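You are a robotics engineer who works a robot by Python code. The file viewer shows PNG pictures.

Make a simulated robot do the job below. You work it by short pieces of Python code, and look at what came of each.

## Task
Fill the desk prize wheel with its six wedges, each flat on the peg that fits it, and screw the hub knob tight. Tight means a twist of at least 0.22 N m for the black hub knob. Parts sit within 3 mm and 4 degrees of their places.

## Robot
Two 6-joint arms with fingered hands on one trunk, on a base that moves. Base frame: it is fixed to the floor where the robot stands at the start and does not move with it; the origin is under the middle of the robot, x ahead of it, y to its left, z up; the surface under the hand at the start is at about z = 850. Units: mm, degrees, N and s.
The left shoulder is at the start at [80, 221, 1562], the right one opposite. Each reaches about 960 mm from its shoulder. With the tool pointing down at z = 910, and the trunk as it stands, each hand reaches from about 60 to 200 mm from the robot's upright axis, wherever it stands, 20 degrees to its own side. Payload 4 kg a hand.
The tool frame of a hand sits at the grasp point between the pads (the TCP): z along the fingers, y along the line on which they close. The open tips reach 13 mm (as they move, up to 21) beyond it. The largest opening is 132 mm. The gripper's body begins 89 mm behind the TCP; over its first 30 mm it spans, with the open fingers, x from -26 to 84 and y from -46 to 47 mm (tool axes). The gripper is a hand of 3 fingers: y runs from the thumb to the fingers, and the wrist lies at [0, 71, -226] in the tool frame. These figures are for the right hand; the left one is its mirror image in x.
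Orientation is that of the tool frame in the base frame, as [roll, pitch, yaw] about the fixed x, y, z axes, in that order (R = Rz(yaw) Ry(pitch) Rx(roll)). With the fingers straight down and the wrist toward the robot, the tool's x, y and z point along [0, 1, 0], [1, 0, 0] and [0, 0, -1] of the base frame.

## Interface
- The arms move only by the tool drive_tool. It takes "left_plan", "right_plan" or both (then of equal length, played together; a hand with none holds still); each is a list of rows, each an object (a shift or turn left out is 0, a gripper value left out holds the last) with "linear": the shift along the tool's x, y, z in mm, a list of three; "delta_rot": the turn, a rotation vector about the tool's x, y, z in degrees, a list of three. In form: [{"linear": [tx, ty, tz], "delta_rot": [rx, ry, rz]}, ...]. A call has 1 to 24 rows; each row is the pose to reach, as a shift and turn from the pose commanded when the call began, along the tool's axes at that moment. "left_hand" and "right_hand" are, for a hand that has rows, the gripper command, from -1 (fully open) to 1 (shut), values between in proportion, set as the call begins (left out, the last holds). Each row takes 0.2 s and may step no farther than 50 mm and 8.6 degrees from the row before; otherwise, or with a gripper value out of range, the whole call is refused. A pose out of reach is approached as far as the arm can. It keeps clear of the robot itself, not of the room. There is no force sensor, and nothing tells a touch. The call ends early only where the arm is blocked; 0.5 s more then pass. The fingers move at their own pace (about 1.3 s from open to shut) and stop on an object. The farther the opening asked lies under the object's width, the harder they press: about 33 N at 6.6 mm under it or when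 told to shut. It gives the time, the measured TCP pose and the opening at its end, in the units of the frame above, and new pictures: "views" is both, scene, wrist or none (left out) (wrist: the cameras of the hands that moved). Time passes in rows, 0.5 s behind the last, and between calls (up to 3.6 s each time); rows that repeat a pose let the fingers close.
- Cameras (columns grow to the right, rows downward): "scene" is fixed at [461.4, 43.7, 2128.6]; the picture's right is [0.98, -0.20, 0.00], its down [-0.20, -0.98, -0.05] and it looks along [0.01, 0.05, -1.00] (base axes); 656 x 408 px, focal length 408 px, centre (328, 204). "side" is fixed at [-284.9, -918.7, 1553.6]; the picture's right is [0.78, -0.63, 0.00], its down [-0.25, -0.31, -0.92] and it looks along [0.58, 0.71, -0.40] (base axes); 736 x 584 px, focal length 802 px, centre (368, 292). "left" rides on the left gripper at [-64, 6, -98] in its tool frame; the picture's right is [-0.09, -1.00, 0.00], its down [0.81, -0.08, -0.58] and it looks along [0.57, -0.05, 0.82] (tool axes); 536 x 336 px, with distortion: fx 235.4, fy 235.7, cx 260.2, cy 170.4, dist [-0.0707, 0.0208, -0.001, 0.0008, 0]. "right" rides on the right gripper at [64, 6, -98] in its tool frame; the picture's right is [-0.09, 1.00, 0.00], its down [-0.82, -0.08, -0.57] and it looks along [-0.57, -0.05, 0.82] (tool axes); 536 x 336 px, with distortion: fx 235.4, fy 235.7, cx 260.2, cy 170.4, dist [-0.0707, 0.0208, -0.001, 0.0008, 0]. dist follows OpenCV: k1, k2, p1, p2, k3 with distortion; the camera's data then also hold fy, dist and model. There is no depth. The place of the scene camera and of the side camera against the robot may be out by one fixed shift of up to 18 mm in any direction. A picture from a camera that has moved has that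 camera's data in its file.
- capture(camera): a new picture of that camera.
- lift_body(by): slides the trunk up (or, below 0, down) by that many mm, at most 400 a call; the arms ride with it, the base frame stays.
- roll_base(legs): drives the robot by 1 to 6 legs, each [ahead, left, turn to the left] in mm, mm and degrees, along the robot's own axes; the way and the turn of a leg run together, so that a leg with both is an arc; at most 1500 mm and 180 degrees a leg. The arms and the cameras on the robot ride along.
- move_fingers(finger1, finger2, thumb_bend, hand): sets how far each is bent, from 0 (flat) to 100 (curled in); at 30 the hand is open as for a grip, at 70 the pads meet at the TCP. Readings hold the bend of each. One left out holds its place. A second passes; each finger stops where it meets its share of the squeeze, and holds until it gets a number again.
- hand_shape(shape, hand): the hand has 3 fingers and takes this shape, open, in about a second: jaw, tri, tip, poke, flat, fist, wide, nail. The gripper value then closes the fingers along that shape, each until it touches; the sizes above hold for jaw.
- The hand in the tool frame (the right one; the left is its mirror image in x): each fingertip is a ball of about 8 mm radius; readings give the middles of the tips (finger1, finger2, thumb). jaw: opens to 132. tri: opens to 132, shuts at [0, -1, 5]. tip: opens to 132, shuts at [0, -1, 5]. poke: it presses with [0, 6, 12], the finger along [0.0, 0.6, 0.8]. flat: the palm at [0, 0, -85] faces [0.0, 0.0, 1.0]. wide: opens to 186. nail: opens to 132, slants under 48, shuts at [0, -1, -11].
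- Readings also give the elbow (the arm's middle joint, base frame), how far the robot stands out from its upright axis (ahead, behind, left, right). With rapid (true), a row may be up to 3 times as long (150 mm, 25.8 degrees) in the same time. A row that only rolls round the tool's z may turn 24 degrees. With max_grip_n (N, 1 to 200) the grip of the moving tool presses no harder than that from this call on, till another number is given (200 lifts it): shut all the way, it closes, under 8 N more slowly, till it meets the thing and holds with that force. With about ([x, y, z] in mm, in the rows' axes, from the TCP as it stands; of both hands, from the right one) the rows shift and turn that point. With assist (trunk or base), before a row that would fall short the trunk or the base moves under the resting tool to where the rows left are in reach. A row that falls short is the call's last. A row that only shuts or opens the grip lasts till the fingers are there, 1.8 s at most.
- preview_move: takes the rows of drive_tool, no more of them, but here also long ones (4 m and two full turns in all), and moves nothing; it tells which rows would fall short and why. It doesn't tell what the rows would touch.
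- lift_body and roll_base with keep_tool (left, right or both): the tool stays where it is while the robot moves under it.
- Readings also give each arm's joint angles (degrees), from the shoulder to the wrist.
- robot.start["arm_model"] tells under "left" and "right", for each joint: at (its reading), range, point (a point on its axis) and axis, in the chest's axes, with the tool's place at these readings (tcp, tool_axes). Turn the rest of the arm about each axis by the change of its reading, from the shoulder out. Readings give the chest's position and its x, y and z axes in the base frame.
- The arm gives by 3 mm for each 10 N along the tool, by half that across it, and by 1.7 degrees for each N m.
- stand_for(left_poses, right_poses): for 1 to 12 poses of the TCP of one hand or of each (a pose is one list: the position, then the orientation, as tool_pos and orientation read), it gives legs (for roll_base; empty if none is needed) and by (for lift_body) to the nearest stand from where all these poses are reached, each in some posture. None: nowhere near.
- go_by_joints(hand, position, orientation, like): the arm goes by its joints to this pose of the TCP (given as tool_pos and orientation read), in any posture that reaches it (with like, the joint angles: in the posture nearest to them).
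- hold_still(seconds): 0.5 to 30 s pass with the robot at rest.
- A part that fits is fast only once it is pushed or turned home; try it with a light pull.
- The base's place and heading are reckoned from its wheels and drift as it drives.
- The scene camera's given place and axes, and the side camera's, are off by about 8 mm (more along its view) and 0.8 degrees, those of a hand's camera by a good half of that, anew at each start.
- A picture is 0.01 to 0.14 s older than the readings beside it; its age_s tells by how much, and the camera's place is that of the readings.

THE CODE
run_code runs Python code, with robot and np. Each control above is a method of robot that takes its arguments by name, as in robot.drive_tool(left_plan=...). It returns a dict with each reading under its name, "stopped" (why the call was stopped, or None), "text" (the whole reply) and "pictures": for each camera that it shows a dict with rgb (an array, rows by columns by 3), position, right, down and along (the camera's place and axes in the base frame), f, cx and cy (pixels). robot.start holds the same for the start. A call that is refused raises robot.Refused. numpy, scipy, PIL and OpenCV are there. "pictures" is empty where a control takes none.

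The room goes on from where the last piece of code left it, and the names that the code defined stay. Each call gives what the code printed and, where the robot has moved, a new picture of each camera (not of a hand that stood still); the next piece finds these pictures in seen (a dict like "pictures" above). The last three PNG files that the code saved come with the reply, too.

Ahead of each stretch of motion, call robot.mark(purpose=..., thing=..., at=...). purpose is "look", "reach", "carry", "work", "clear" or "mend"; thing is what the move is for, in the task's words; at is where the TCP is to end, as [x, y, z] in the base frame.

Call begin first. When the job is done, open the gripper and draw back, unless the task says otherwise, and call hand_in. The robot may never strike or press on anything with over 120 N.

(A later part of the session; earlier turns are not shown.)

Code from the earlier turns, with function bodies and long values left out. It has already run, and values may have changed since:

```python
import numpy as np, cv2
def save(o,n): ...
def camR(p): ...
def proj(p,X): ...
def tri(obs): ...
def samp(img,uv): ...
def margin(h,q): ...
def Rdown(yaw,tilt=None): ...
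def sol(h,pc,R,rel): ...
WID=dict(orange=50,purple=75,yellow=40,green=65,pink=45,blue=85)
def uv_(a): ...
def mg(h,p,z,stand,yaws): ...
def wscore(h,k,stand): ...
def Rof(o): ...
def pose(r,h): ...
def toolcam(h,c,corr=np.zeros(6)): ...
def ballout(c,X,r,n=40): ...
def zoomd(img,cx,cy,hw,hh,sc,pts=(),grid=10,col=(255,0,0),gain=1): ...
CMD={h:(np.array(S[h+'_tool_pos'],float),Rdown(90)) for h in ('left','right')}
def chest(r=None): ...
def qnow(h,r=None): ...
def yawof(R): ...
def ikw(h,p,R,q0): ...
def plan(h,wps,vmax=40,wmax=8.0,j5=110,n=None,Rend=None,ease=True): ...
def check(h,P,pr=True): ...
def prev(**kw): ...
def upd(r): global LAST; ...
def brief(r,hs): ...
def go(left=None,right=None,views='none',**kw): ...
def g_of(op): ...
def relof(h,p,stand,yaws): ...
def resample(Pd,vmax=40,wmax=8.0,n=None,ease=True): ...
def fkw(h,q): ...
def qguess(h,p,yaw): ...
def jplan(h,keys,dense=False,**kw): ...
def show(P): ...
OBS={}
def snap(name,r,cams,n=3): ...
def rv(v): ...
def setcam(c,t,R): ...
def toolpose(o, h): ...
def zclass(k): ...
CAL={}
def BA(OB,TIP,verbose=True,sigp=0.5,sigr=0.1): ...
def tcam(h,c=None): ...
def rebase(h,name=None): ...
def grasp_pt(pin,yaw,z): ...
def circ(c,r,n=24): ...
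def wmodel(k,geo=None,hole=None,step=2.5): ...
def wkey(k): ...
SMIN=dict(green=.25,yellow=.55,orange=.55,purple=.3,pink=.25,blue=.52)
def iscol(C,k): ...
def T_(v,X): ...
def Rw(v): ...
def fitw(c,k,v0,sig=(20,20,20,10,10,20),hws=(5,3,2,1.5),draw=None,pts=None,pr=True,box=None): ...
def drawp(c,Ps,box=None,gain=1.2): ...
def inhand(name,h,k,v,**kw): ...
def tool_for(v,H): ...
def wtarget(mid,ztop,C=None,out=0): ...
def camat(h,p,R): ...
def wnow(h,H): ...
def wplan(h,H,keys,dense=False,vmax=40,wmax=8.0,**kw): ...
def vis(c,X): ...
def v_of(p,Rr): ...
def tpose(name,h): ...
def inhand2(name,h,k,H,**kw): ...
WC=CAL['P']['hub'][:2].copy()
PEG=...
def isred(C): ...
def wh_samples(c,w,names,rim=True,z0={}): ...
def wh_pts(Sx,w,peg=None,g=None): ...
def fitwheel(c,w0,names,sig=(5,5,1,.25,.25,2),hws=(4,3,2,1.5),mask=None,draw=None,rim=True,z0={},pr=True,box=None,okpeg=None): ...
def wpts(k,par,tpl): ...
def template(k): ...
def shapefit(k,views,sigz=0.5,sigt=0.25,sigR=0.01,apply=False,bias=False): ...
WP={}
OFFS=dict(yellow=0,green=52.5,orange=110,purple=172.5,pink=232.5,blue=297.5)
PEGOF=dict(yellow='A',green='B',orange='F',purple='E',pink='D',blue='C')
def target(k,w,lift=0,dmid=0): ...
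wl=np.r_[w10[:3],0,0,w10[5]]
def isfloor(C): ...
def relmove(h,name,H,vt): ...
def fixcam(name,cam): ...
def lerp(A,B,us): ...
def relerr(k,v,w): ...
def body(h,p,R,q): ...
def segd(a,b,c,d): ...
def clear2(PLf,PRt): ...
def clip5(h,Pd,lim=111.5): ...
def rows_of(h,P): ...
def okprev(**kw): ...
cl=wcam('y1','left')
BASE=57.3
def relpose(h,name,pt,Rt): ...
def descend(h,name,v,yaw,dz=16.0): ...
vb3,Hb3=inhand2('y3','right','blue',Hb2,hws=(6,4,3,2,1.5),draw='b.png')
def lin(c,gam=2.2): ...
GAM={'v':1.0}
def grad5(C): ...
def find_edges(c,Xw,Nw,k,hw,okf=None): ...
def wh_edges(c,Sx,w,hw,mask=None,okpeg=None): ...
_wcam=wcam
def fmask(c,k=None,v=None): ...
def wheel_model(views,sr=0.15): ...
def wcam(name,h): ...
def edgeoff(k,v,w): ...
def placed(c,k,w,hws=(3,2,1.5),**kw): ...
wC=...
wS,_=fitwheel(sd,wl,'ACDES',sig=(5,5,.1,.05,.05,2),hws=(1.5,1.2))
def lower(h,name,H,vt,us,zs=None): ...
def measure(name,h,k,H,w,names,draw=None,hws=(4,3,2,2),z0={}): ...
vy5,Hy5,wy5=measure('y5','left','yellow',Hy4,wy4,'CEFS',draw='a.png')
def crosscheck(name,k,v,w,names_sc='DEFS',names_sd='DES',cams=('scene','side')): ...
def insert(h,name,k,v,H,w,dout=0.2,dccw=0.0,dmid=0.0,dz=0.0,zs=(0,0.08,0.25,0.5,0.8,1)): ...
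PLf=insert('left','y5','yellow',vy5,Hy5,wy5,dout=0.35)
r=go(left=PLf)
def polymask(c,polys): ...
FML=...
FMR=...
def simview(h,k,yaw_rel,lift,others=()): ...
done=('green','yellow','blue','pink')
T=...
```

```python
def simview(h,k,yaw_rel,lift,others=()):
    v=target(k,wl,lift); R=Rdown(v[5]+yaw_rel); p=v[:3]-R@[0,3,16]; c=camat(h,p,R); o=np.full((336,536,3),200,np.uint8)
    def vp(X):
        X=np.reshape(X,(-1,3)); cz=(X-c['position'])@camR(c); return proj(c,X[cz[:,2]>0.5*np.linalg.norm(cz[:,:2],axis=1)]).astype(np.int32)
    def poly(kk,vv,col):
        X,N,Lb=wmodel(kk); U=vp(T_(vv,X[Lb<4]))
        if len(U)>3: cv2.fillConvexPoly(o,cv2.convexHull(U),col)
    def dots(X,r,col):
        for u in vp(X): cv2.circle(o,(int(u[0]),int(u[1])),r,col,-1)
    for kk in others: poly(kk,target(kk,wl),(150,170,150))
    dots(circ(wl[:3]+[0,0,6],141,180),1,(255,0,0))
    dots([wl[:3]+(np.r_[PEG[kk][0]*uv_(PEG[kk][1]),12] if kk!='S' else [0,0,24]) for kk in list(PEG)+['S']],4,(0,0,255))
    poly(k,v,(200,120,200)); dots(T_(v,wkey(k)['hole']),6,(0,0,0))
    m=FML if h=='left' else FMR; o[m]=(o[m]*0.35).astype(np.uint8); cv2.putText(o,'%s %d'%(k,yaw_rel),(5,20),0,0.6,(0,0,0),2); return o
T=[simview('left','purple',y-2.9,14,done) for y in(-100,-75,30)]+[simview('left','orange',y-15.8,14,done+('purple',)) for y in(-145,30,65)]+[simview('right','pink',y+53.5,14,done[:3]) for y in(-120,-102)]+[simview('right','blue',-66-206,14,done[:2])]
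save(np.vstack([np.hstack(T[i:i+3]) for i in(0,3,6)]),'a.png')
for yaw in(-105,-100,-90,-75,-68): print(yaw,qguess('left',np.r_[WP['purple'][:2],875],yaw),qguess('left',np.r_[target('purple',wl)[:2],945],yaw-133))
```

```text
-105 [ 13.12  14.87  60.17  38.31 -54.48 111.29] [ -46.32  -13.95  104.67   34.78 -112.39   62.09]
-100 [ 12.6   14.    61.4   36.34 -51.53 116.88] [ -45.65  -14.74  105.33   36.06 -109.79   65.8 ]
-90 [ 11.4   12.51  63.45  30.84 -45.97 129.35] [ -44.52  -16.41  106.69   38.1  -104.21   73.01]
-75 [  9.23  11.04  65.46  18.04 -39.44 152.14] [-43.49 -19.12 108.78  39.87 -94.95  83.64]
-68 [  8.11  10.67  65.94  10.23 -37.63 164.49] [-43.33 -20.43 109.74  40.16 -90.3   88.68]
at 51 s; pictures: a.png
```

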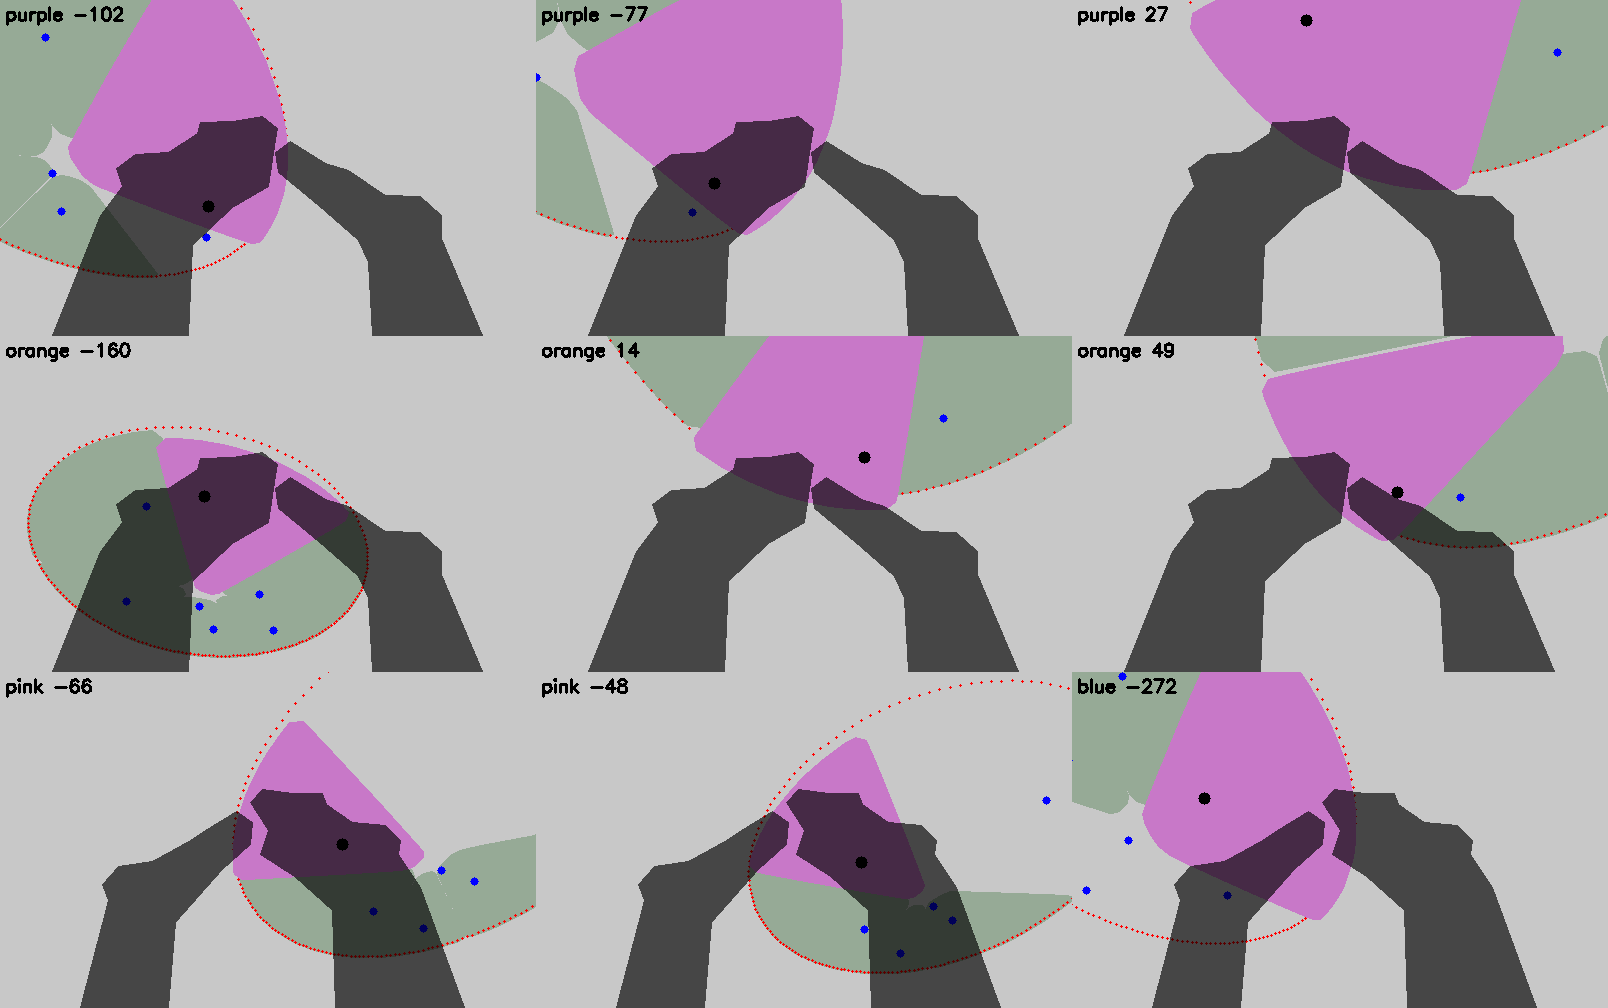

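```python
def leave(h,name,keys,up=34,hold=2,**kw):
    """open in place, rise, then go through keys"""
    rebase(h,name); p,R=CMD[h]
    P=plan(h,[(p[0],p[1],p[2]+up,yawof(R))]+list(keys),**kw); return [CMD[h]]*hold+P
GP=grasp_pt(WP['purple'],-95,925)
PLf=leave('left','y6',[(585,390,942,-124),(*GP,-95)]); show(PLf); check('left',PLf)
rebase('right','y3'); p0,R0=CMD['right']
PR=[(p0,R0)]*(len(PLf)-6)+[(p0+[0,0,z],R0) for z in (3,10,22,35,45,50)]
clear2(PLf,PR)
if okprev(left=PLf,right=PR):
    robot.mark(purpose='reach',thing='purple wedge (left hand); the right hand lifts the blue wedge',at=GP.tolist())
    r=go(left=PLf,right=PR,left_hand=g_of(36)); print(r['right_fingertips'],r['right_bend']); snap('b4',r,['left','right','scene','side'])
    vb4,Hb4=inhand2('b4','right','blue',Hb3,hws=(25,15,10,6,4,3,2,1.5),draw='a.png')
    vp1,_=fitw(wcam('b4','left'),'purple',WP['purple'],sig=(9,9,1.5,.3,.3,5),hws=(6,4,3,2,2),draw='b.png')
```

```text
545,282,902 y-152 t3 | 545,282,902 y-152 t3 | 545,282,923 y-152 t3 | 552,300,939 y-148 t2 | 562,328,941 y-140 t2 | 572,356,941 y-133 t1 | 582,383,941 y-126 t1 | 591,408,941 y-118 t1 | 601,432,938 y-111 t0 | 610,456,932 y-103 t0 | 617,475,927 y-97 t0 | 620,483,925 y-95 t0
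left 12 rows; qmin [ -5.  -3.  74.  30. -85.  96.] qmax [ 12.  11.  93.  38. -57. 129.] err 0.0 tilt 3.6 end [ 12.  11.  74.  30. -57. 129.] dq [3. 2. 4. 2. 5. 4.]
arm gap [281, 281, 281, 297, 298, 299, 299, 300, 300, 300, 300, 300] max u (partition at 660) 533
left t 55.3 pos [619.9 483.3 923.4] ori [179.7, -0.2, -94.8] d [-0.51 -0.11 -1.6 ] dr [-0.17  0.32  0.2 ] open 36.2 q [11.6, 10.5, 0.0, 74.4, 29.6, -56.2, 129.8] stopped None
right t 55.3 pos [ 571.4 -108.3  923.5] ori [179.9, 0.0, -66.3] d [ 0.36 -0.08 -0.46] dr [-0.13  0.04 -0.05] open 1.0 q [10.4, -34.9, 0.0, 114.0, 10.6, -40.1, 163.7] stopped None
[[12.3, 6.9, 5.2], [-11.9, 6.9, 3.2], [0.5, -9.2, 4.0]] [70.0, 71.0, 69.0]
blue pose [ 566.77 -109.7   908.77   -1.08    5.01 -150.41] +- [0.22 0.26 0.49 0.4  0.15 0.19] n [36, 20, 39, 5, 18] med [-0.02, -0.02, -0.04, 0.11, 0.39] mad 0.11
  in tool: pin base [-0.34  4.82 15.19] normal [ 1.01 -4.94] heading 84.05
purple pose [618.38 480.68 855.66  -0.04  -0.11   2.84] +- [0.07 0.15 0.39 0.29 0.24 0.1 ] n [37, 16, 57, 5, 0] med [0.01, -0.02, 0.01, 0.03, None] mad 0.09
at 55 s; pictures: scene, right, left, side, a.png, b.png
```

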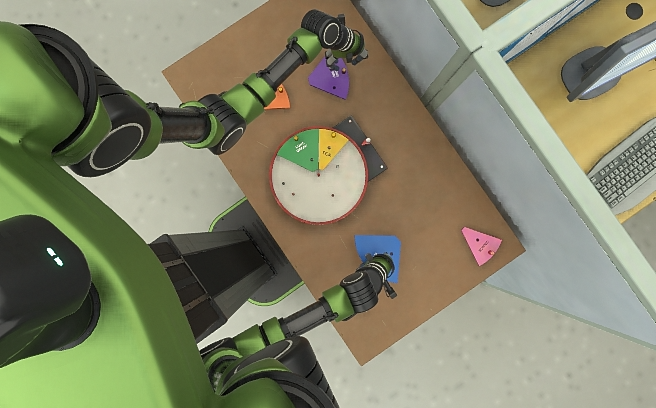

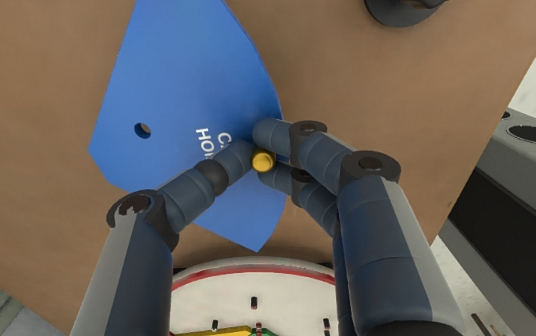

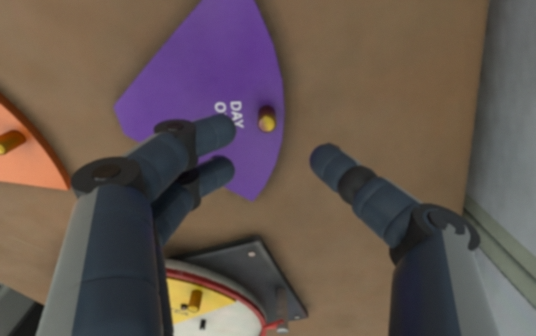

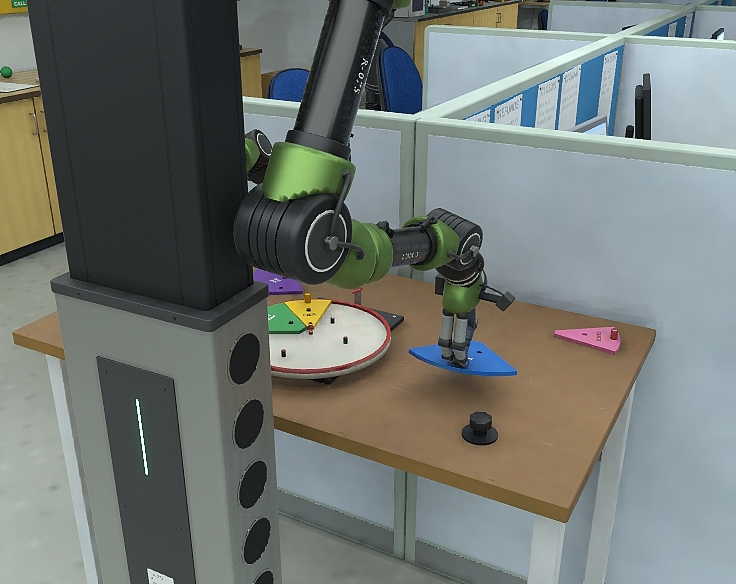

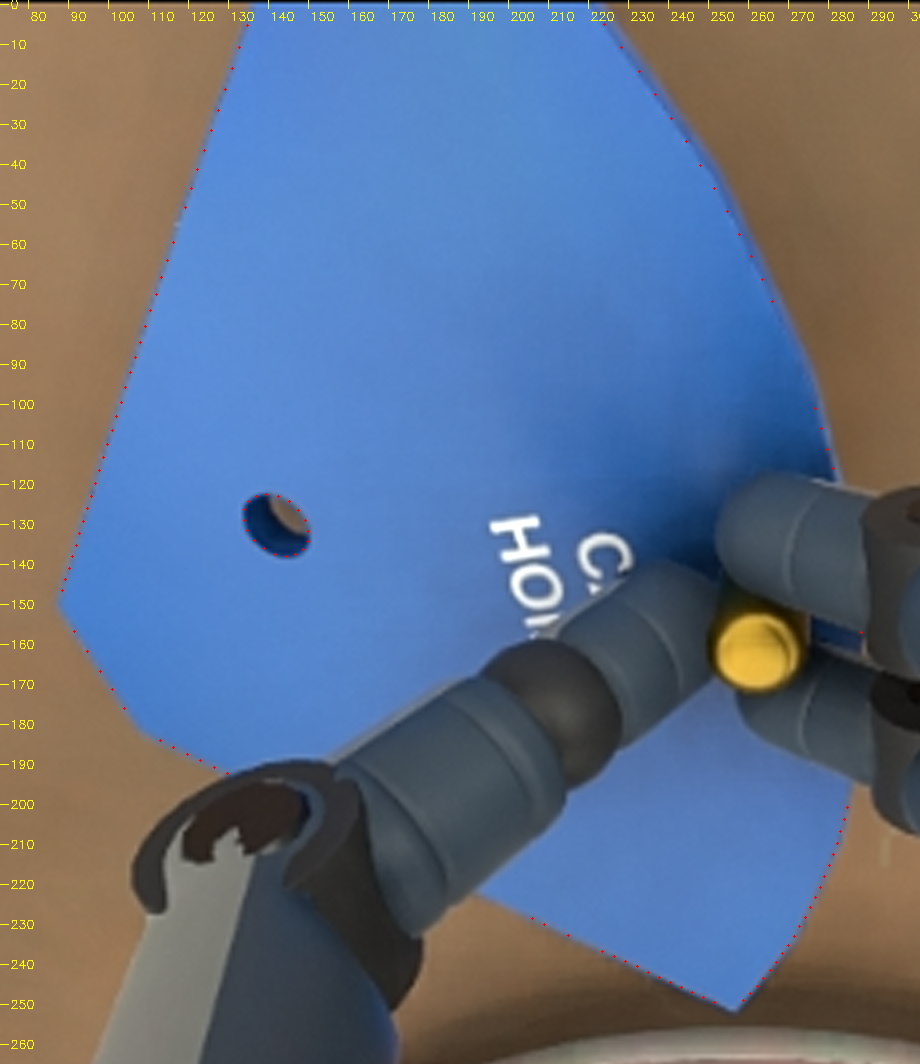

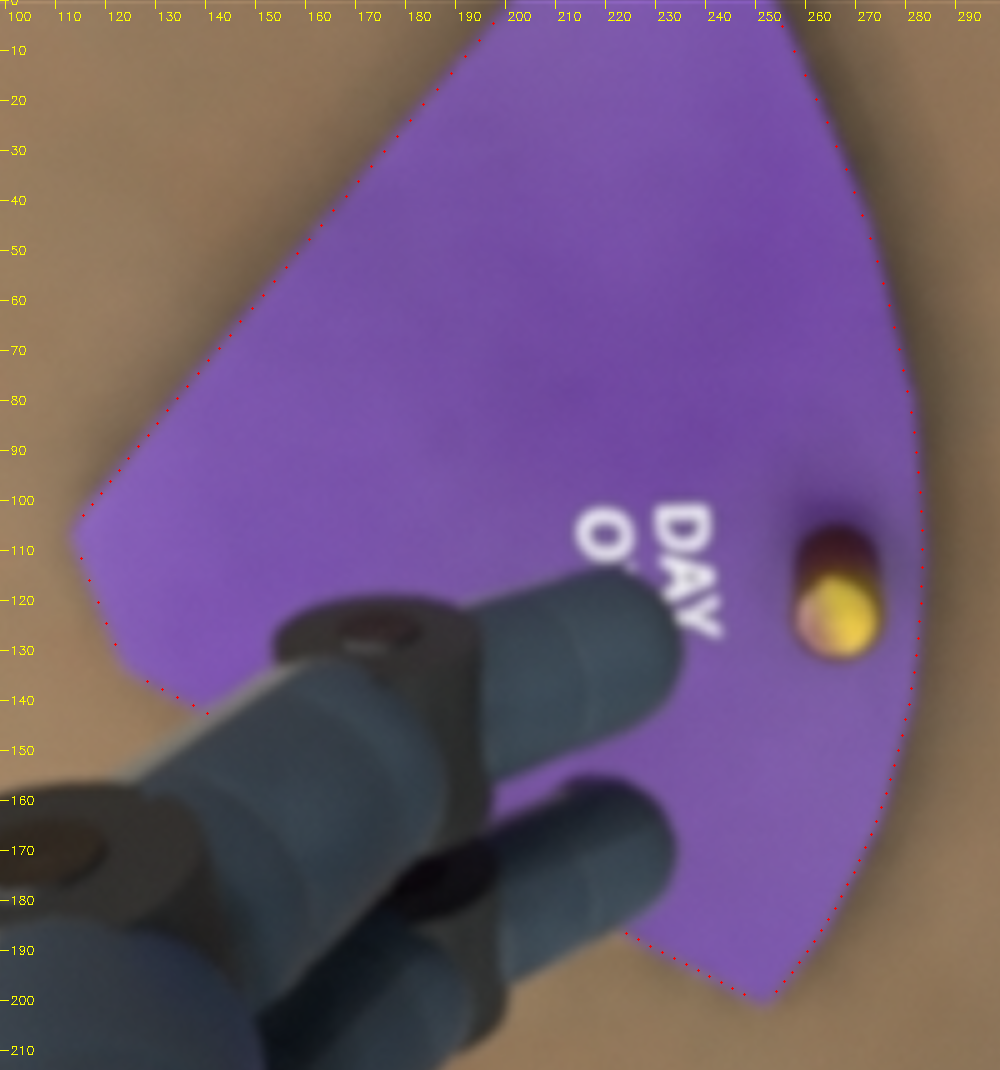

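```python
PLACED=['green','yellow']
def obstacles():
    ob=[('S',wl[:2],4,904.5),('post',CAL['P']['ptr'][:2],9,914),('ptip',WC+150*uv_(23.2),5,908),('ptr2',WC+162*uv_(23.2),8,908)]
    ob+=[(k,wl[:2]+PEG[k][0]*uv_(PEG[k][1]),4,893) for k in PEG]
    ob+=[('pin_'+k,target(k,wl)[:2],6,907) for k in PLACED]+[('pin_'+k,WP[k][:2],6,878) for k in WID if k not in PLACED]
    ob+=[('knob',CAL['P']['knob'][:2],17,882)]+[('rim%d'%a,wl[:2]+145*uv_(a),5,888.5) for a in range(0,360,10)]
    return ob
def wclear(k,P,H):
    X,N,Lb=wmodel(k); hull=cv2.convexHull(X[Lb<4,:2].astype(np.float32)); out=[]
    for p,R in P:
        v=v_of(p+R@H[0],R@H[1]); best=(99,'')
        for nm,xy,r_,z in obstacles():
            if nm=='pin_'+k: continue
            l=(np.r_[xy,z]-v[:3])@Rw(v)+[128,0,0]; d=-cv2.pointPolygonTest(hull,(float(l[0]),float(l[1])),True)-r_
            gap=max(d,-l[2]-7.5)
            if gap<best[0]: best=(round(gap),nm)
        out.append(best)
    print(out)
rebase('right','b4'); t=target('blue',wl,0); print(t)
for lift in (0,15,30):
    p,R=tool_for(t+[0,0,lift,0,0,0],Hb4); print(lift,p,yawof(R),ikw('right',p,R,qguess('right',p,yawof(R))))
v0=wnow('right',Hb4); print(v0)
PR=wplan('right',Hb4,[[578,-60,926,-0.5,3,v0[5]+25],[604,70,927,0,0,v0[5]+90],t+[1,-22,33,0,0,-11],t+[0,0,26,0,0,0]]); show(PR); check('right',PR); wclear('blue',PR,Hb4); clear2([CMD['left']],PR)
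```

```text
[601.94 167.58 888.15   0.     0.    -5.41]
0 [598.53 168.33 903.7 ] 78.65897209609923 (array([ -21.18,   13.6 ,   65.9 ,   37.75, -104.48,   57.07]), np.float64(0.004713045497189397))
15 [598.53 168.33 918.7 ] 78.65897209609923 (array([ -21.19,   12.87,   69.49,   38.24, -106.73,   58.9 ]), np.float64(0.004031649080226802))
30 [598.53 168.33 933.7 ] 78.65897209609923 (array([ -21.19,   12.29,   72.83,   38.8 , -108.89,   60.71]), np.float64(0.0035190400288253884))
[ 566.77 -109.7   908.77   -1.08    5.01 -150.41]
573,-99,928 y-62 t0 | 576,-83,935 y-54 t1 | 579,-68,940 y-46 t2 | 582,-52,941 y-38 t2 | 585,-36,941 y-31 t3 | 588,-20,942 y-23 t3 | 592,-4,942 y-15 t4 | 595,11,942 y-8 t4 | 598,27,942 y0 t4 | 600,42,942 y7 t4 | 602,57,942 y15 t5 | 602,71,942 y22 t5 | 602,85,942 y30 t5 | 601,98,941 y38 t5 | 601,110,940 y46 t5 | 600,123,939 y53 t5 | 600,136,938 y61 t5 | 599,150,936 y69 t5 | 598,162,931 y75 t5 | 598,168,929 y78 t5
right 20 rows; qmin [ -21.  -34.   72.   13. -108.   60.] qmax [  9.  12. 116.  45. -42. 160.] err 0.0 tilt 5.0 end [ -21.   12.   72.   39. -108.   60.] dq [2. 3. 5. 6. 4. 9.]
[(51, 'rim290'), (39, 'rim290'), (31, 'rim290'), (31, 'rim300'), (29, 'rim320'), (29, 'rim330'), (30, 'rim340'), (30, 'rim330'), (30, 'rim350'), (31, 'rim350'), (27, 'D'), (27, 'D'), (26, 'C'), (26, 'D'), (25, 'D'), (22, 'ptr2'), (7, 'ptip'), (5, 'ptip'), (4, 'ptip'), (5, 'ptip')]
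arm gap [300, 301, 301, 302, 302, 302, 302, 302, 302, 302, 301, 290, 279, 269, 256, 235, 214, 194, 176, 169] max u (partition at 660) 533
at 55 s; pictures: none, as the robot has not moved
```

```python
X,e=tri([(CAL['sc'],(361.0,144.7)),(CAL['sd'],(351.5,293)),(wcam('y5','left'),(451,82)),(wcam('y4','left'),(411,60))]); print(X,np.linalg.norm(X[:2]-WC),e)
PR=wplan('right',Hb4,[[578,-60,927,-0.5,3,v0[5]+25],[600,70,930,0,0,v0[5]+90],t+[-3,-20,39,0,0,-12],t+[0,0,32,0,0,0]]); check('right',PR); wclear('blue',PR,Hb4)
if okprev(right=PR):
    robot.mark(purpose='carry',thing='blue wedge',at=tool_for(t,Hb4)[0].tolist())
    r=go(right=PR); print(r['right_fingertips']); snap('b5',r,['right','scene','side'])
    vb5,Hb5,wb5=measure('b5','right','blue',Hb4,wl,'DEFS',draw='a.png',hws=(8,5,3,2,1.5))
```

```text
[617.38 237.87 905.68] 154.0851945500595 [array([-0.16,  0.29]), array([ 0.08, -0.3 ]), array([-0.19, -0.72]), array([-0.36, -0.81])]
right 20 rows; qmin [ -21.  -34.   73.   13. -109.   61.] qmax [  9.  12. 116.  45. -42. 160.] err 0.0 tilt 5.0 end [ -21.   12.   73.   39. -109.   61.] dq [2. 3. 5. 6. 4. 9.]
[(51, 'rim290'), (39, 'rim290'), (31, 'rim290'), (32, 'rim310'), (31, 'rim320'), (31, 'rim330'), (32, 'rim340'), (33, 'rim350'), (33, 'rim330'), (30, 'D'), (30, 'D'), (30, 'D'), (29, 'C'), (29, 'C'), (27, 'S'), (17, 'ptip'), (12, 'ptip'), (11, 'ptip'), (7, 'ptip'), (5, 'ptip')]
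right t 60.0 pos [599.4 167.1 936. ] ori [-175.5, -1.3, 78.6] d [ 0.87 -1.23  0.3 ] dr [ 0.19 -0.49 -0.07] open 1.0 q [-21.3, 11.0, 0.0, 74.7, 38.6, -108.7, 60.8] stopped None
[[12.3, 6.9, 5.2], [-11.9, 6.9, 3.2], [0.5, -9.2, 4.0]]
blue pose [603.21 166.98 919.64   0.28  -1.02  -4.36] +- [0.16 0.52 1.07 0.74 0.55 0.35] n [18, 6, 28, 4, 17] med [0.03, -0.02, -0.02, 0.07, 0.32] mad 0.18
  in tool: pin base [-0.26  5.29 15.96] normal [ 0.79 -5.41] heading 82.94
wheel [475.21 179.43 880.1    0.01   0.09   0.12] +- [0.23 0.47 0.31 0.16 0.12 0.27] {'E': (26, 0.08), 'F': (24, 0.1), 'S': (3, 0.08), 'rim': (67, 0.14)}
  hole-peg [ 0.08 -1.92] (out 0.25, ccw -1.91) underside: hole 31.1 [32.38 31.2  30.17] dmid 0.72 tilt [-1.12 -0.27] origin [ 0.32 -2.71] corner r [138.59 142.2 ]
   gap to sector line: cw side inner/outer -0.60 0.92 | ccw side 2.86 1.32
at 60 s; pictures: scene, right, side, a.png
```

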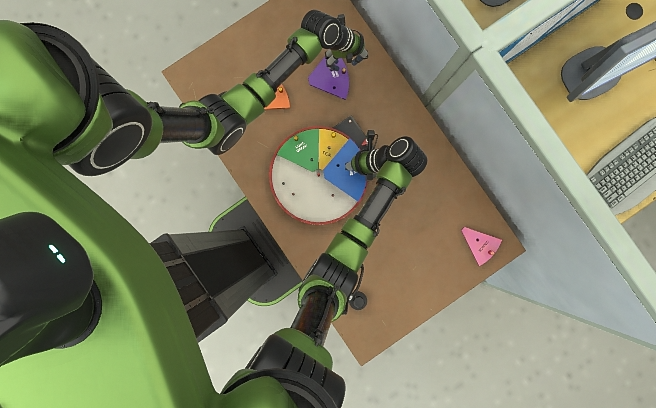

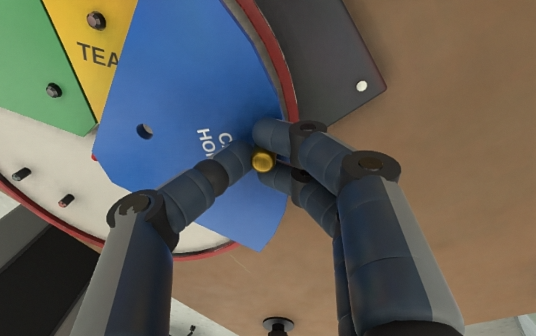

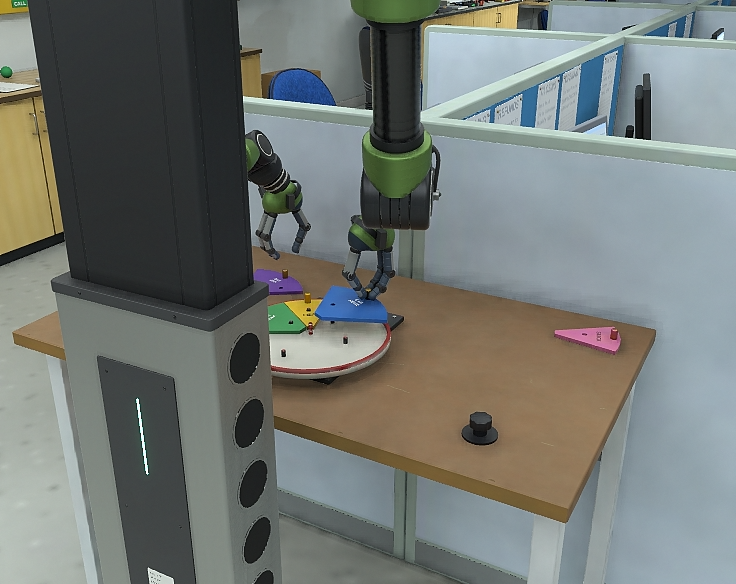

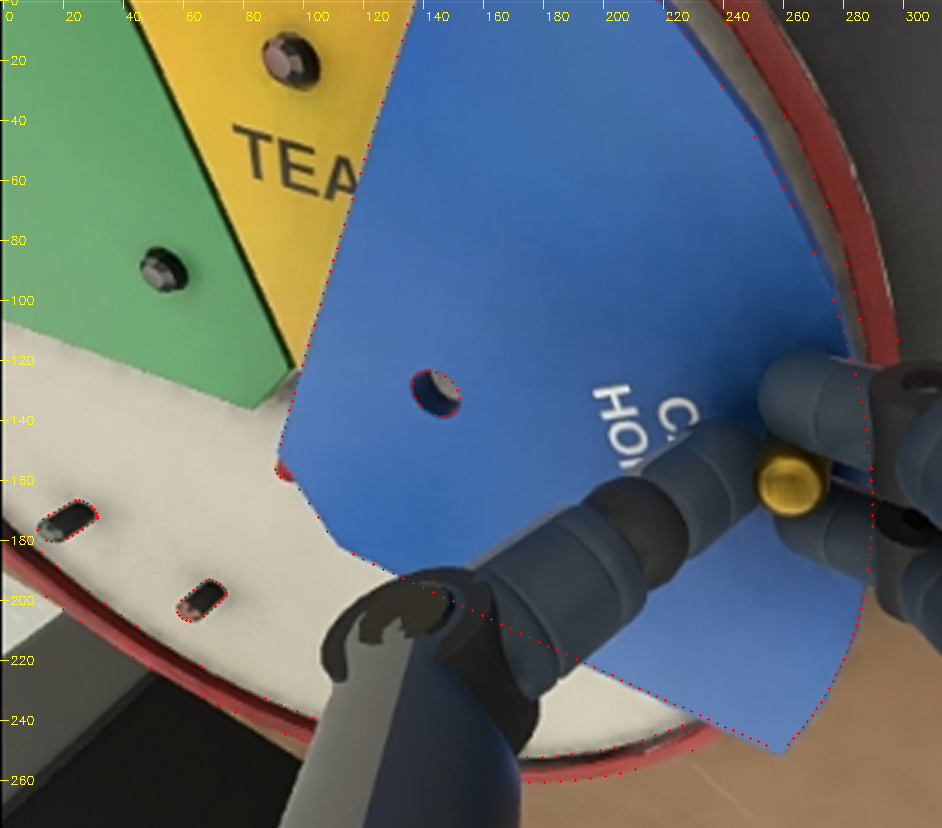

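```python
SMIN['blue']=0.40
def find_edges(c,Xw,Nw,k,hw,okf=None):
    uv=proj(c,Xw); tn=proj(c,Xw+0.3*np.cross([0,0,1.],Nw))-uv; n=np.c_[tn[:,1],-tn[:,0]]; n/=np.linalg.norm(n,axis=1,keepdims=True)
    n*=np.sign(((proj(c,Xw+0.3*Nw)-uv)*n).sum(1))[:,None]
    t=np.arange(-hw-3,hw+3.01,0.2); C=samp(c['rgb'],np.clip(uv[:,None]+t[None,:,None]*n[:,None],-5,1000))
    H,W=c['rgb'].shape[:2]; cz=(Xw-c['position'])@camR(c); ok=(uv[:,0]>3)&(uv[:,0]<W-4)&(uv[:,1]>3)&(uv[:,1]<H-4)&(cz[:,2]>0.5*np.linalg.norm(cz[:,:2],axis=1))
    GAM['v']=c.get('gam',1.0); g=grad5(C); tt=(t[5:]+t[:-5])/2; off=np.zeros(len(uv)); mk=c.get('mask'); back=9 if 'dist' in c else 6
    for i in np.where(ok)[0]:
        if mk is not None and mk[int(round(uv[i,1])),int(round(uv[i,0]))]: ok[i]=False; continue
        gi=g[i]; m=np.abs(tt)<=hw; gm=gi[m].max()
        pk=[j for j in np.where(m)[0] if gi[j]>=gi[j-1] and gi[j]>=gi[j+1] and gi[j]>max(6,0.4*gm)]
        pk=[j for j in pk if iscol(C[i,max(0,j-back)],k)]
        if not pk: ok[i]=False; continue
        j=pk[0]; a=j;b=j
        while a>0 and gi[a-1]>0.7*gi[j] and gi[a-1]<=gi[a]: a-=1
        while b<len(gi)-1 and gi[b+1]>0.7*gi[j] and gi[b+1]<=gi[b]: b+=1
        w=gi[a:b+1]-0.7*gi[j]; off[i]=(tt[a:b+1]*w).sum()/w.sum()
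    return uv+off[:,None]*n,n,ok
FM={'left':cv2.dilate(FML.astype(np.uint8),np.ones((5,5)))>0,'right':cv2.dilate(FMR.astype(np.uint8),np.ones((5,5)))>0}
def wcam(name,h):
    c=_wcam(name,h); c['gam']=2.2 if h=='left' else 1.4
    if h=='left': c['blur']=2
    if OBS[name]['r'][h+'_opening']<9: c['mask']=FM[h]
    return c
_whs=wh_samples
def wh_samples(c,w,names,rim=True,z0={}):
    Sx=_whs(c,w,names,rim,{}); cov={PEGOF[k] for k in z0}
    return [s for s in Sx if not(s[0] in cov and s[1]!='top')]
def anybright(C): return np.max(C)>60
def measure(name,h,k,H,w,names='ABCDEFS',draw=None,hws=(4,3,2,2)):
    c=wcam(name,h); v,H=inhand2(name,h,k,H,hws=hws); m=fmask(c,k,v)|c.get('mask',False)
    w,D=fitwheel(c,w*[1,1,1,0,0,1],names.replace(PEGOF[k],''),mask=m,hws=(4,3,2,2),sig=(5,5,3,.2,.2,1.0),z0=PLACED,okpeg=anybright); relerr(k,v,w); edgeoff(k,v,w)
    if draw:
        X,N,Lb=wmodel(k); save(drawp(c,[proj(c,wh_pts(D[0],w)[0]),proj(c,T_(v,X))],gain=1.1),draw)
    return v,H,w
vb5,Hb5,wb5=measure('b5','right','blue',Hb5,wb5,hws=(3,2,1.5))
crosscheck('b5','blue',vb5,wb5)
PR=lower('right','b5',Hb5,target('blue',wb5,14.5),(0.7,1,1),(0.35,0.8,1)); check('right',PR)
r=go(right=PR); snap('b6',r,['right','scene','side'])
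vb6,Hb6,wb6=measure('b6','right','blue',Hb5,wb5,draw='a.png',hws=(4,3,2,1.5)); crosscheck('b6','blue',vb6,wb6)
```

```text
blue pose [603.17 166.79 920.67   0.01  -1.52  -4.63] +- [0.13 0.32 0.49 0.33 0.3  0.22] n [37, 23, 40, 5, 18] med [0.0, -0.03, -0.01, 0.19, 0.19] mad 0.15
  in tool: pin base [-0.43  5.21 14.93] normal [ 0.96 -5.95] heading 83.19
wheel [475.16 179.29 880.13   0.05   0.12   0.05] +- [0.21 0.2  0.27 0.15 0.11 0.12] {'A': (5, 0.14), 'E': (26, 0.09), 'F': (24, 0.11), 'S': (3, 0.13), 'rim': (63, 0.14)}
  hole-peg [ 0.18 -1.56] (out 0.32, ccw -1.54) underside: hole 31.4 [32.79 32.47 30.11] dmid 0.52 tilt [-1.64  0.04] origin [ 0.39 -2.15] corner r [138.98 141.81]
   gap to sector line: cw side inner/outer -0.24 0.84 | ccw side 2.51 1.39
scene turn 0.12  hole-peg [ 0.63 -1.66] (out 0.77, ccw -1.59) underside: hole 31.4 [32.81 32.47 30.12] dmid 0.48 tilt [-1.64  0.03] origin [ 0.82 -2.19] corner r [139.3  142.14]
side turn 0.06  hole-peg [ 0.25 -0.95] (out 0.34, ccw -0.92) underside: hole 31.4 [32.77 32.49 30.18] dmid 0.49 tilt [-1.59  0.05] origin [ 0.45 -1.5 ] corner r [139.42 141.38]
move [  0.02   0.99 -18.71] [ 0.04  1.64 -0.52]
right 3 rows; qmin [ -21.   13.   68.   39. -109.   59.] qmax [ -21.   13.   71.   40. -107.   60.] err 0.0 tilt 6.6 end [ -21.   13.   68.   39. -107.   59.] dq [1. 2. 3. 1. 1. 1.]
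right t 61.6 pos [599.8 168.4 917.8] ori [-173.8, -1.2, 78.1] d [ 1.25 -0.92  0.81] dr [ 0.39 -0.45 -0.02] open 1.0 q [-20.7, 12.7, 0.0, 68.8, 39.2, -106.4, 58.5] stopped None
blue pose [603.02 167.77 902.32   0.33   0.06  -5.24] +- [0.14 0.31 0.47 0.31 0.29 0.22] n [37, 23, 39, 5, 18] med [-0.04, -0.05, 0.02, 0.16, 0.15] mad 0.16
  in tool: pin base [-0.56  5.32 14.66] normal [ 0.79 -6.08] heading 83.31
wheel [475.37 178.47 880.63   0.03   0.15   0.02] +- [0.24 0.14 0.2  0.11 0.08 0.09] {'A': (5, 0.15), 'E': (26, 0.07), 'F': (22, 0.13), 'S': (13, 0.1), 'rim': (62, 0.13)}
  hole-peg [0.1  0.96] (out 0.01, ccw 0.97) underside: hole 14.6 [15.01 14.   14.47] dmid -0.07 tilt [-0.09 -0.3 ] origin [0.13 1.  ] corner r [140.71 139.35]
   gap to sector line: cw side inner/outer 1.50 1.37 | ccw side 0.05 0.19
scene turn 0.15  hole-peg [0.04 0.59] (out -0.02, ccw 0.59) underside: hole 14.6 [15.   13.99 14.46] dmid -0.10 tilt [-0.09 -0.3 ] origin [0.07 0.66] corner r [140.45 139.56]
side turn 0.05  hole-peg [-0.44  0.72] (out -0.50, ccw 0.68) underside: hole 14.8 [14.89 14.21 14.87] dmid -0.00 tilt [ 0.15 -0.22] origin [-0.39  0.69] corner r [140.11 139.23]
at 62 s; pictures: scene, right, side, a.png
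```

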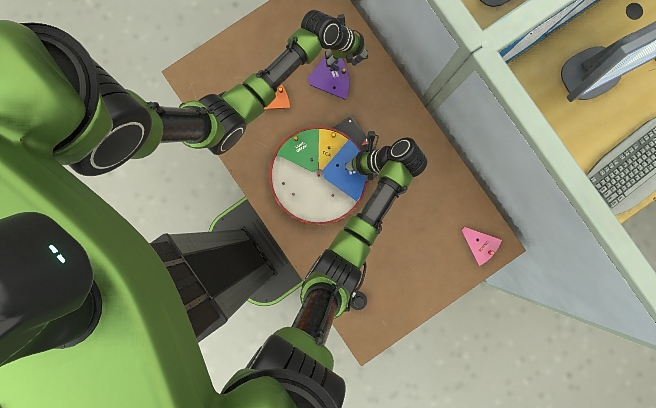

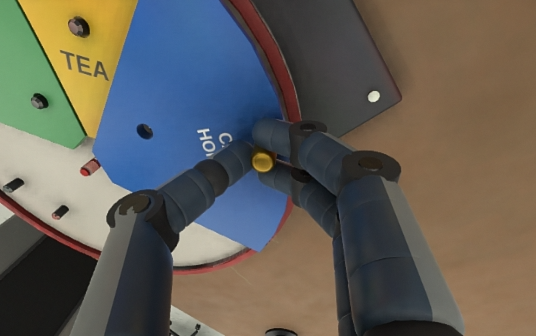

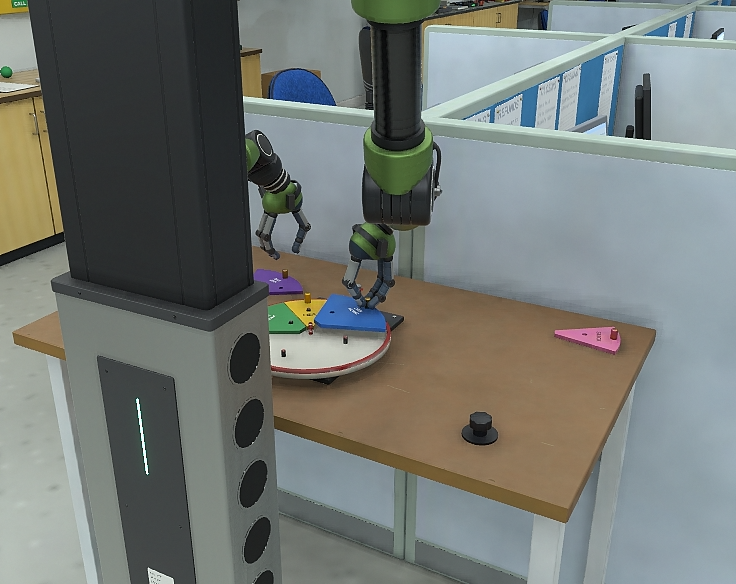

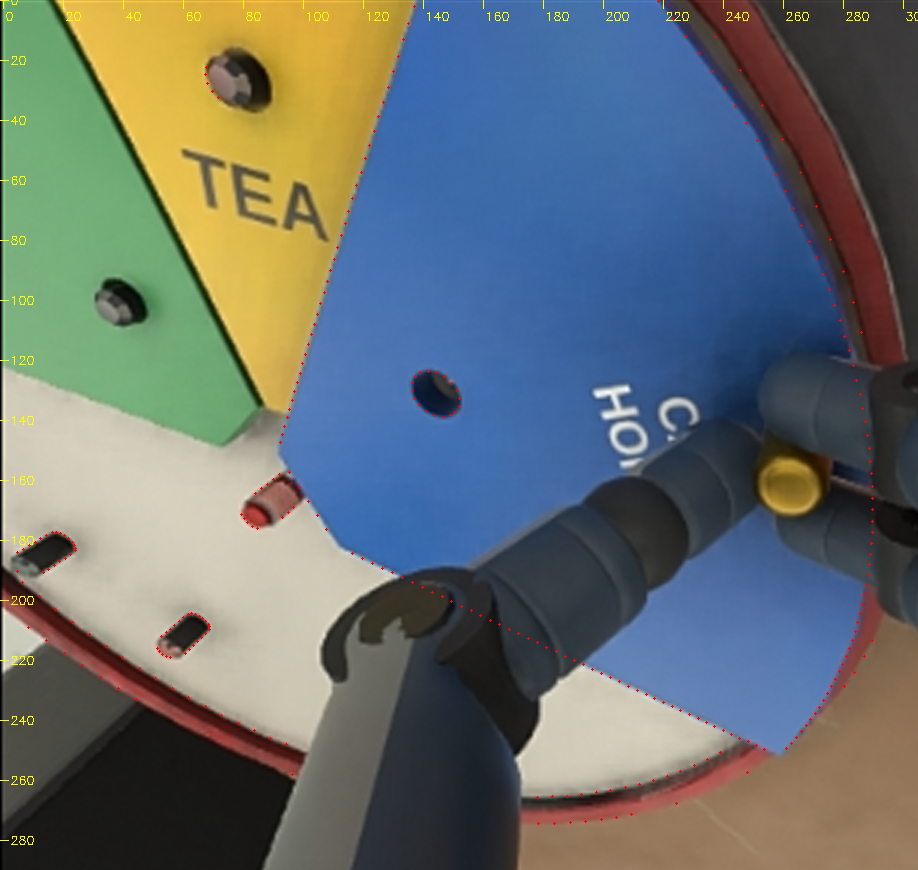

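```python
PR=insert('right','b6','blue',vb6,Hb6,wb6,dout=0.1,dccw=0.0)
r=go(right=PR); snap('b7',r,['right','scene','side']); print(r['right_fingertips'])
vb7,Hb7,wb7=measure('b7','right','blue',Hb6,wb6,draw='a.png',hws=(10,6,4,3,2,1.5)); crosscheck('b7','blue',vb7,wb7)
```

```text
move [  0.02  -0.82 -14.53] [-0.3   0.09  0.07]
right t 63.2 pos [598.9 167.3 902.8] ori [-173.6, -0.5, 78.2] d [ 0.33 -1.2   0.35] dr [ 0.05 -0.2   0.02] open 1.1 q [-20.7, 13.5, 0.0, 65.4, 38.5, -104.7, 57.1] stopped None
[[12.3, 6.9, 5.2], [-11.9, 6.9, 3.2], [0.5, -9.2, 4.0]]
blue pose [602.72 167.12 888.06  -0.34   0.55  -5.32] +- [0.12 0.33 0.48 0.34 0.29 0.22] n [37, 23, 41, 5, 16] med [-0.01, -0.06, 0.0, 0.15, 0.35] mad 0.15
  in tool: pin base [-0.32  5.25 15.02] normal [ 0.94 -5.77] heading 83.45
wheel [474.88 179.35 880.11  -0.02   0.19   0.01] +- [0.37 0.17 0.23 0.11 0.08 0.09] {'A': (5, 0.14), 'E': (26, 0.11), 'F': (8, 0.05), 'S': (22, 0.13), 'rim': (52, 0.11)}
  hole-peg [ 0.34 -0.48] (out 0.39, ccw -0.45) underside: hole 1.1 [0.44 1.59 1.44] dmid -0.13 tilt [0.36 0.32] origin [ 0.37 -0.37] corner r [140.07 140.52]
   gap to sector line: cw side inner/outer 0.73 0.46 | ccw side 1.31 1.58
scene turn 0.18  hole-peg [ 0.19 -1.8 ] (out 0.35, ccw -1.77) underside: hole 1.1 [0.38 1.57 1.4 ] dmid -0.36 tilt [0.36 0.33] origin [ 0.16 -1.45] corner r [139.27 141.18]
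side turn 0.04  hole-peg [ 0.25 -0.71] (out 0.31, ccw -0.69) underside: hole 1.1 [0.35 1.61 1.47] dmid -0.19 tilt [0.41 0.35] origin [ 0.26 -0.53] corner r [139.88 140.57]
at 63 s; pictures: scene, right, side, a.png
```

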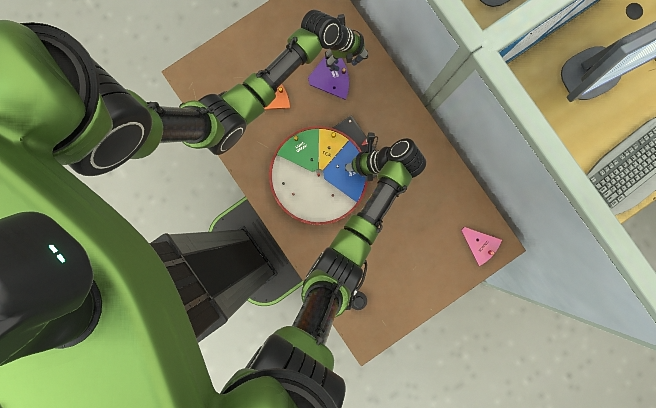

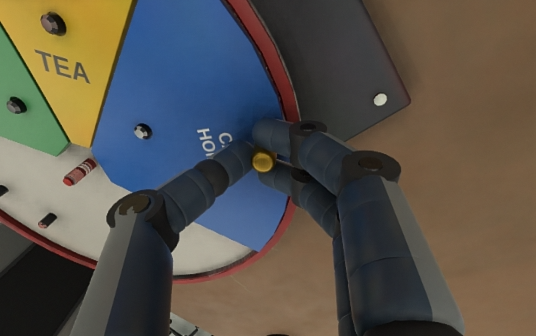

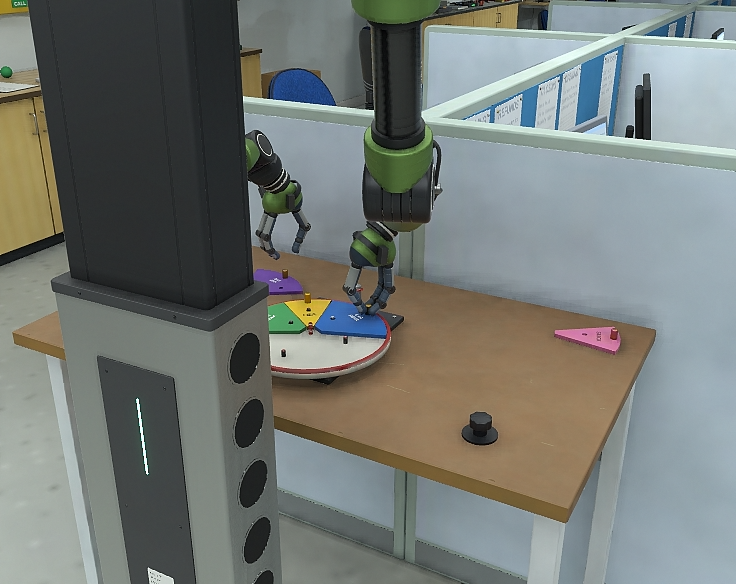

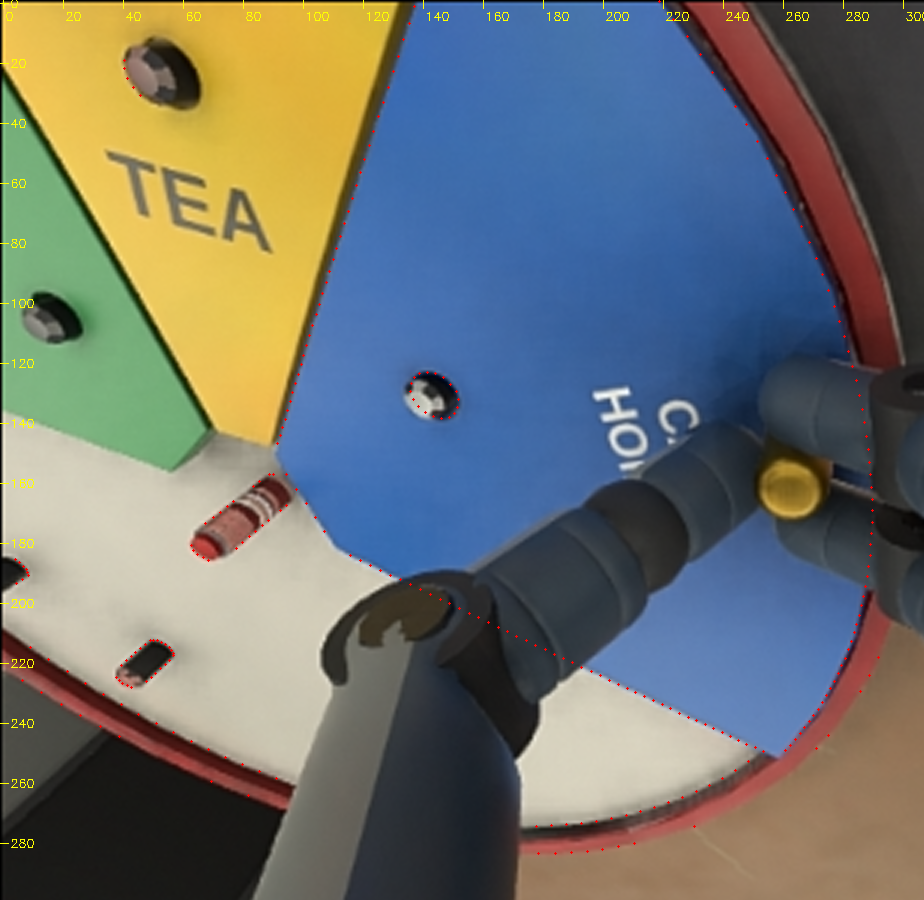

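```python
robot.mark(purpose='clear',thing='blue wedge',at=CMD['right'][0].tolist())
r=go(right=[CMD['right']],right_hand=g_of(20)); print(r['right_fingertips'],r['right_bend'])
snap('b8',r,['right','scene','side'])
vb8,Hb8,wb8=measure('b8','right','blue',Hb7,wb7,draw='a.png',hws=(10,6,4,3,2,1.5))
```

```text
right t 64.3 pos [599.3 167.3 903.1] ori [-173.6, -0.5, 78.1] d [ 0.73 -1.2   0.65] dr [ 0.05 -0.2  -0.08] open 19.4 q [-20.7, 13.6, 0.0, 65.3, 38.5, -104.7, 57.1] stopped None
[[12.0, 18.6, 5.2], [-12.0, 18.2, 5.1], [0.3, -18.2, 4.5]] [64.0, 64.0, 64.0]
blue pose [602.87 167.11 887.8    0.05   0.05  -5.43] +- [0.12 0.46 0.58 0.45 0.33 0.28] n [37, 30, 46, 5, 14] med [-0.01, -0.06, 0.05, 0.04, 0.29] mad 0.15
  in tool: pin base [-0.38  5.14 15.6 ] normal [ 0.45 -6.17] heading 83.50
wheel [474.97 179.41 880.31   0.     0.22  -0.06] +- [0.25 0.15 0.17 0.09 0.07 0.09] {'A': (5, 0.14), 'D': (10, 0.08), 'E': (26, 0.11), 'F': (8, 0.04), 'S': (26, 0.15), 'rim': (65, 0.15)}
  hole-peg [ 0.43 -0.34] (out 0.46, ccw -0.30) underside: hole 0.3 [0.51 0.31 0.16] dmid -0.17 tilt [-0.18 -0.05] origin [ 0.44 -0.19] corner r [140.24 140.44]
   gap to sector line: cw side inner/outer 0.89 0.54 | ccw side 1.23 1.58
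at 64 s; pictures: scene, right, side, a.png
```

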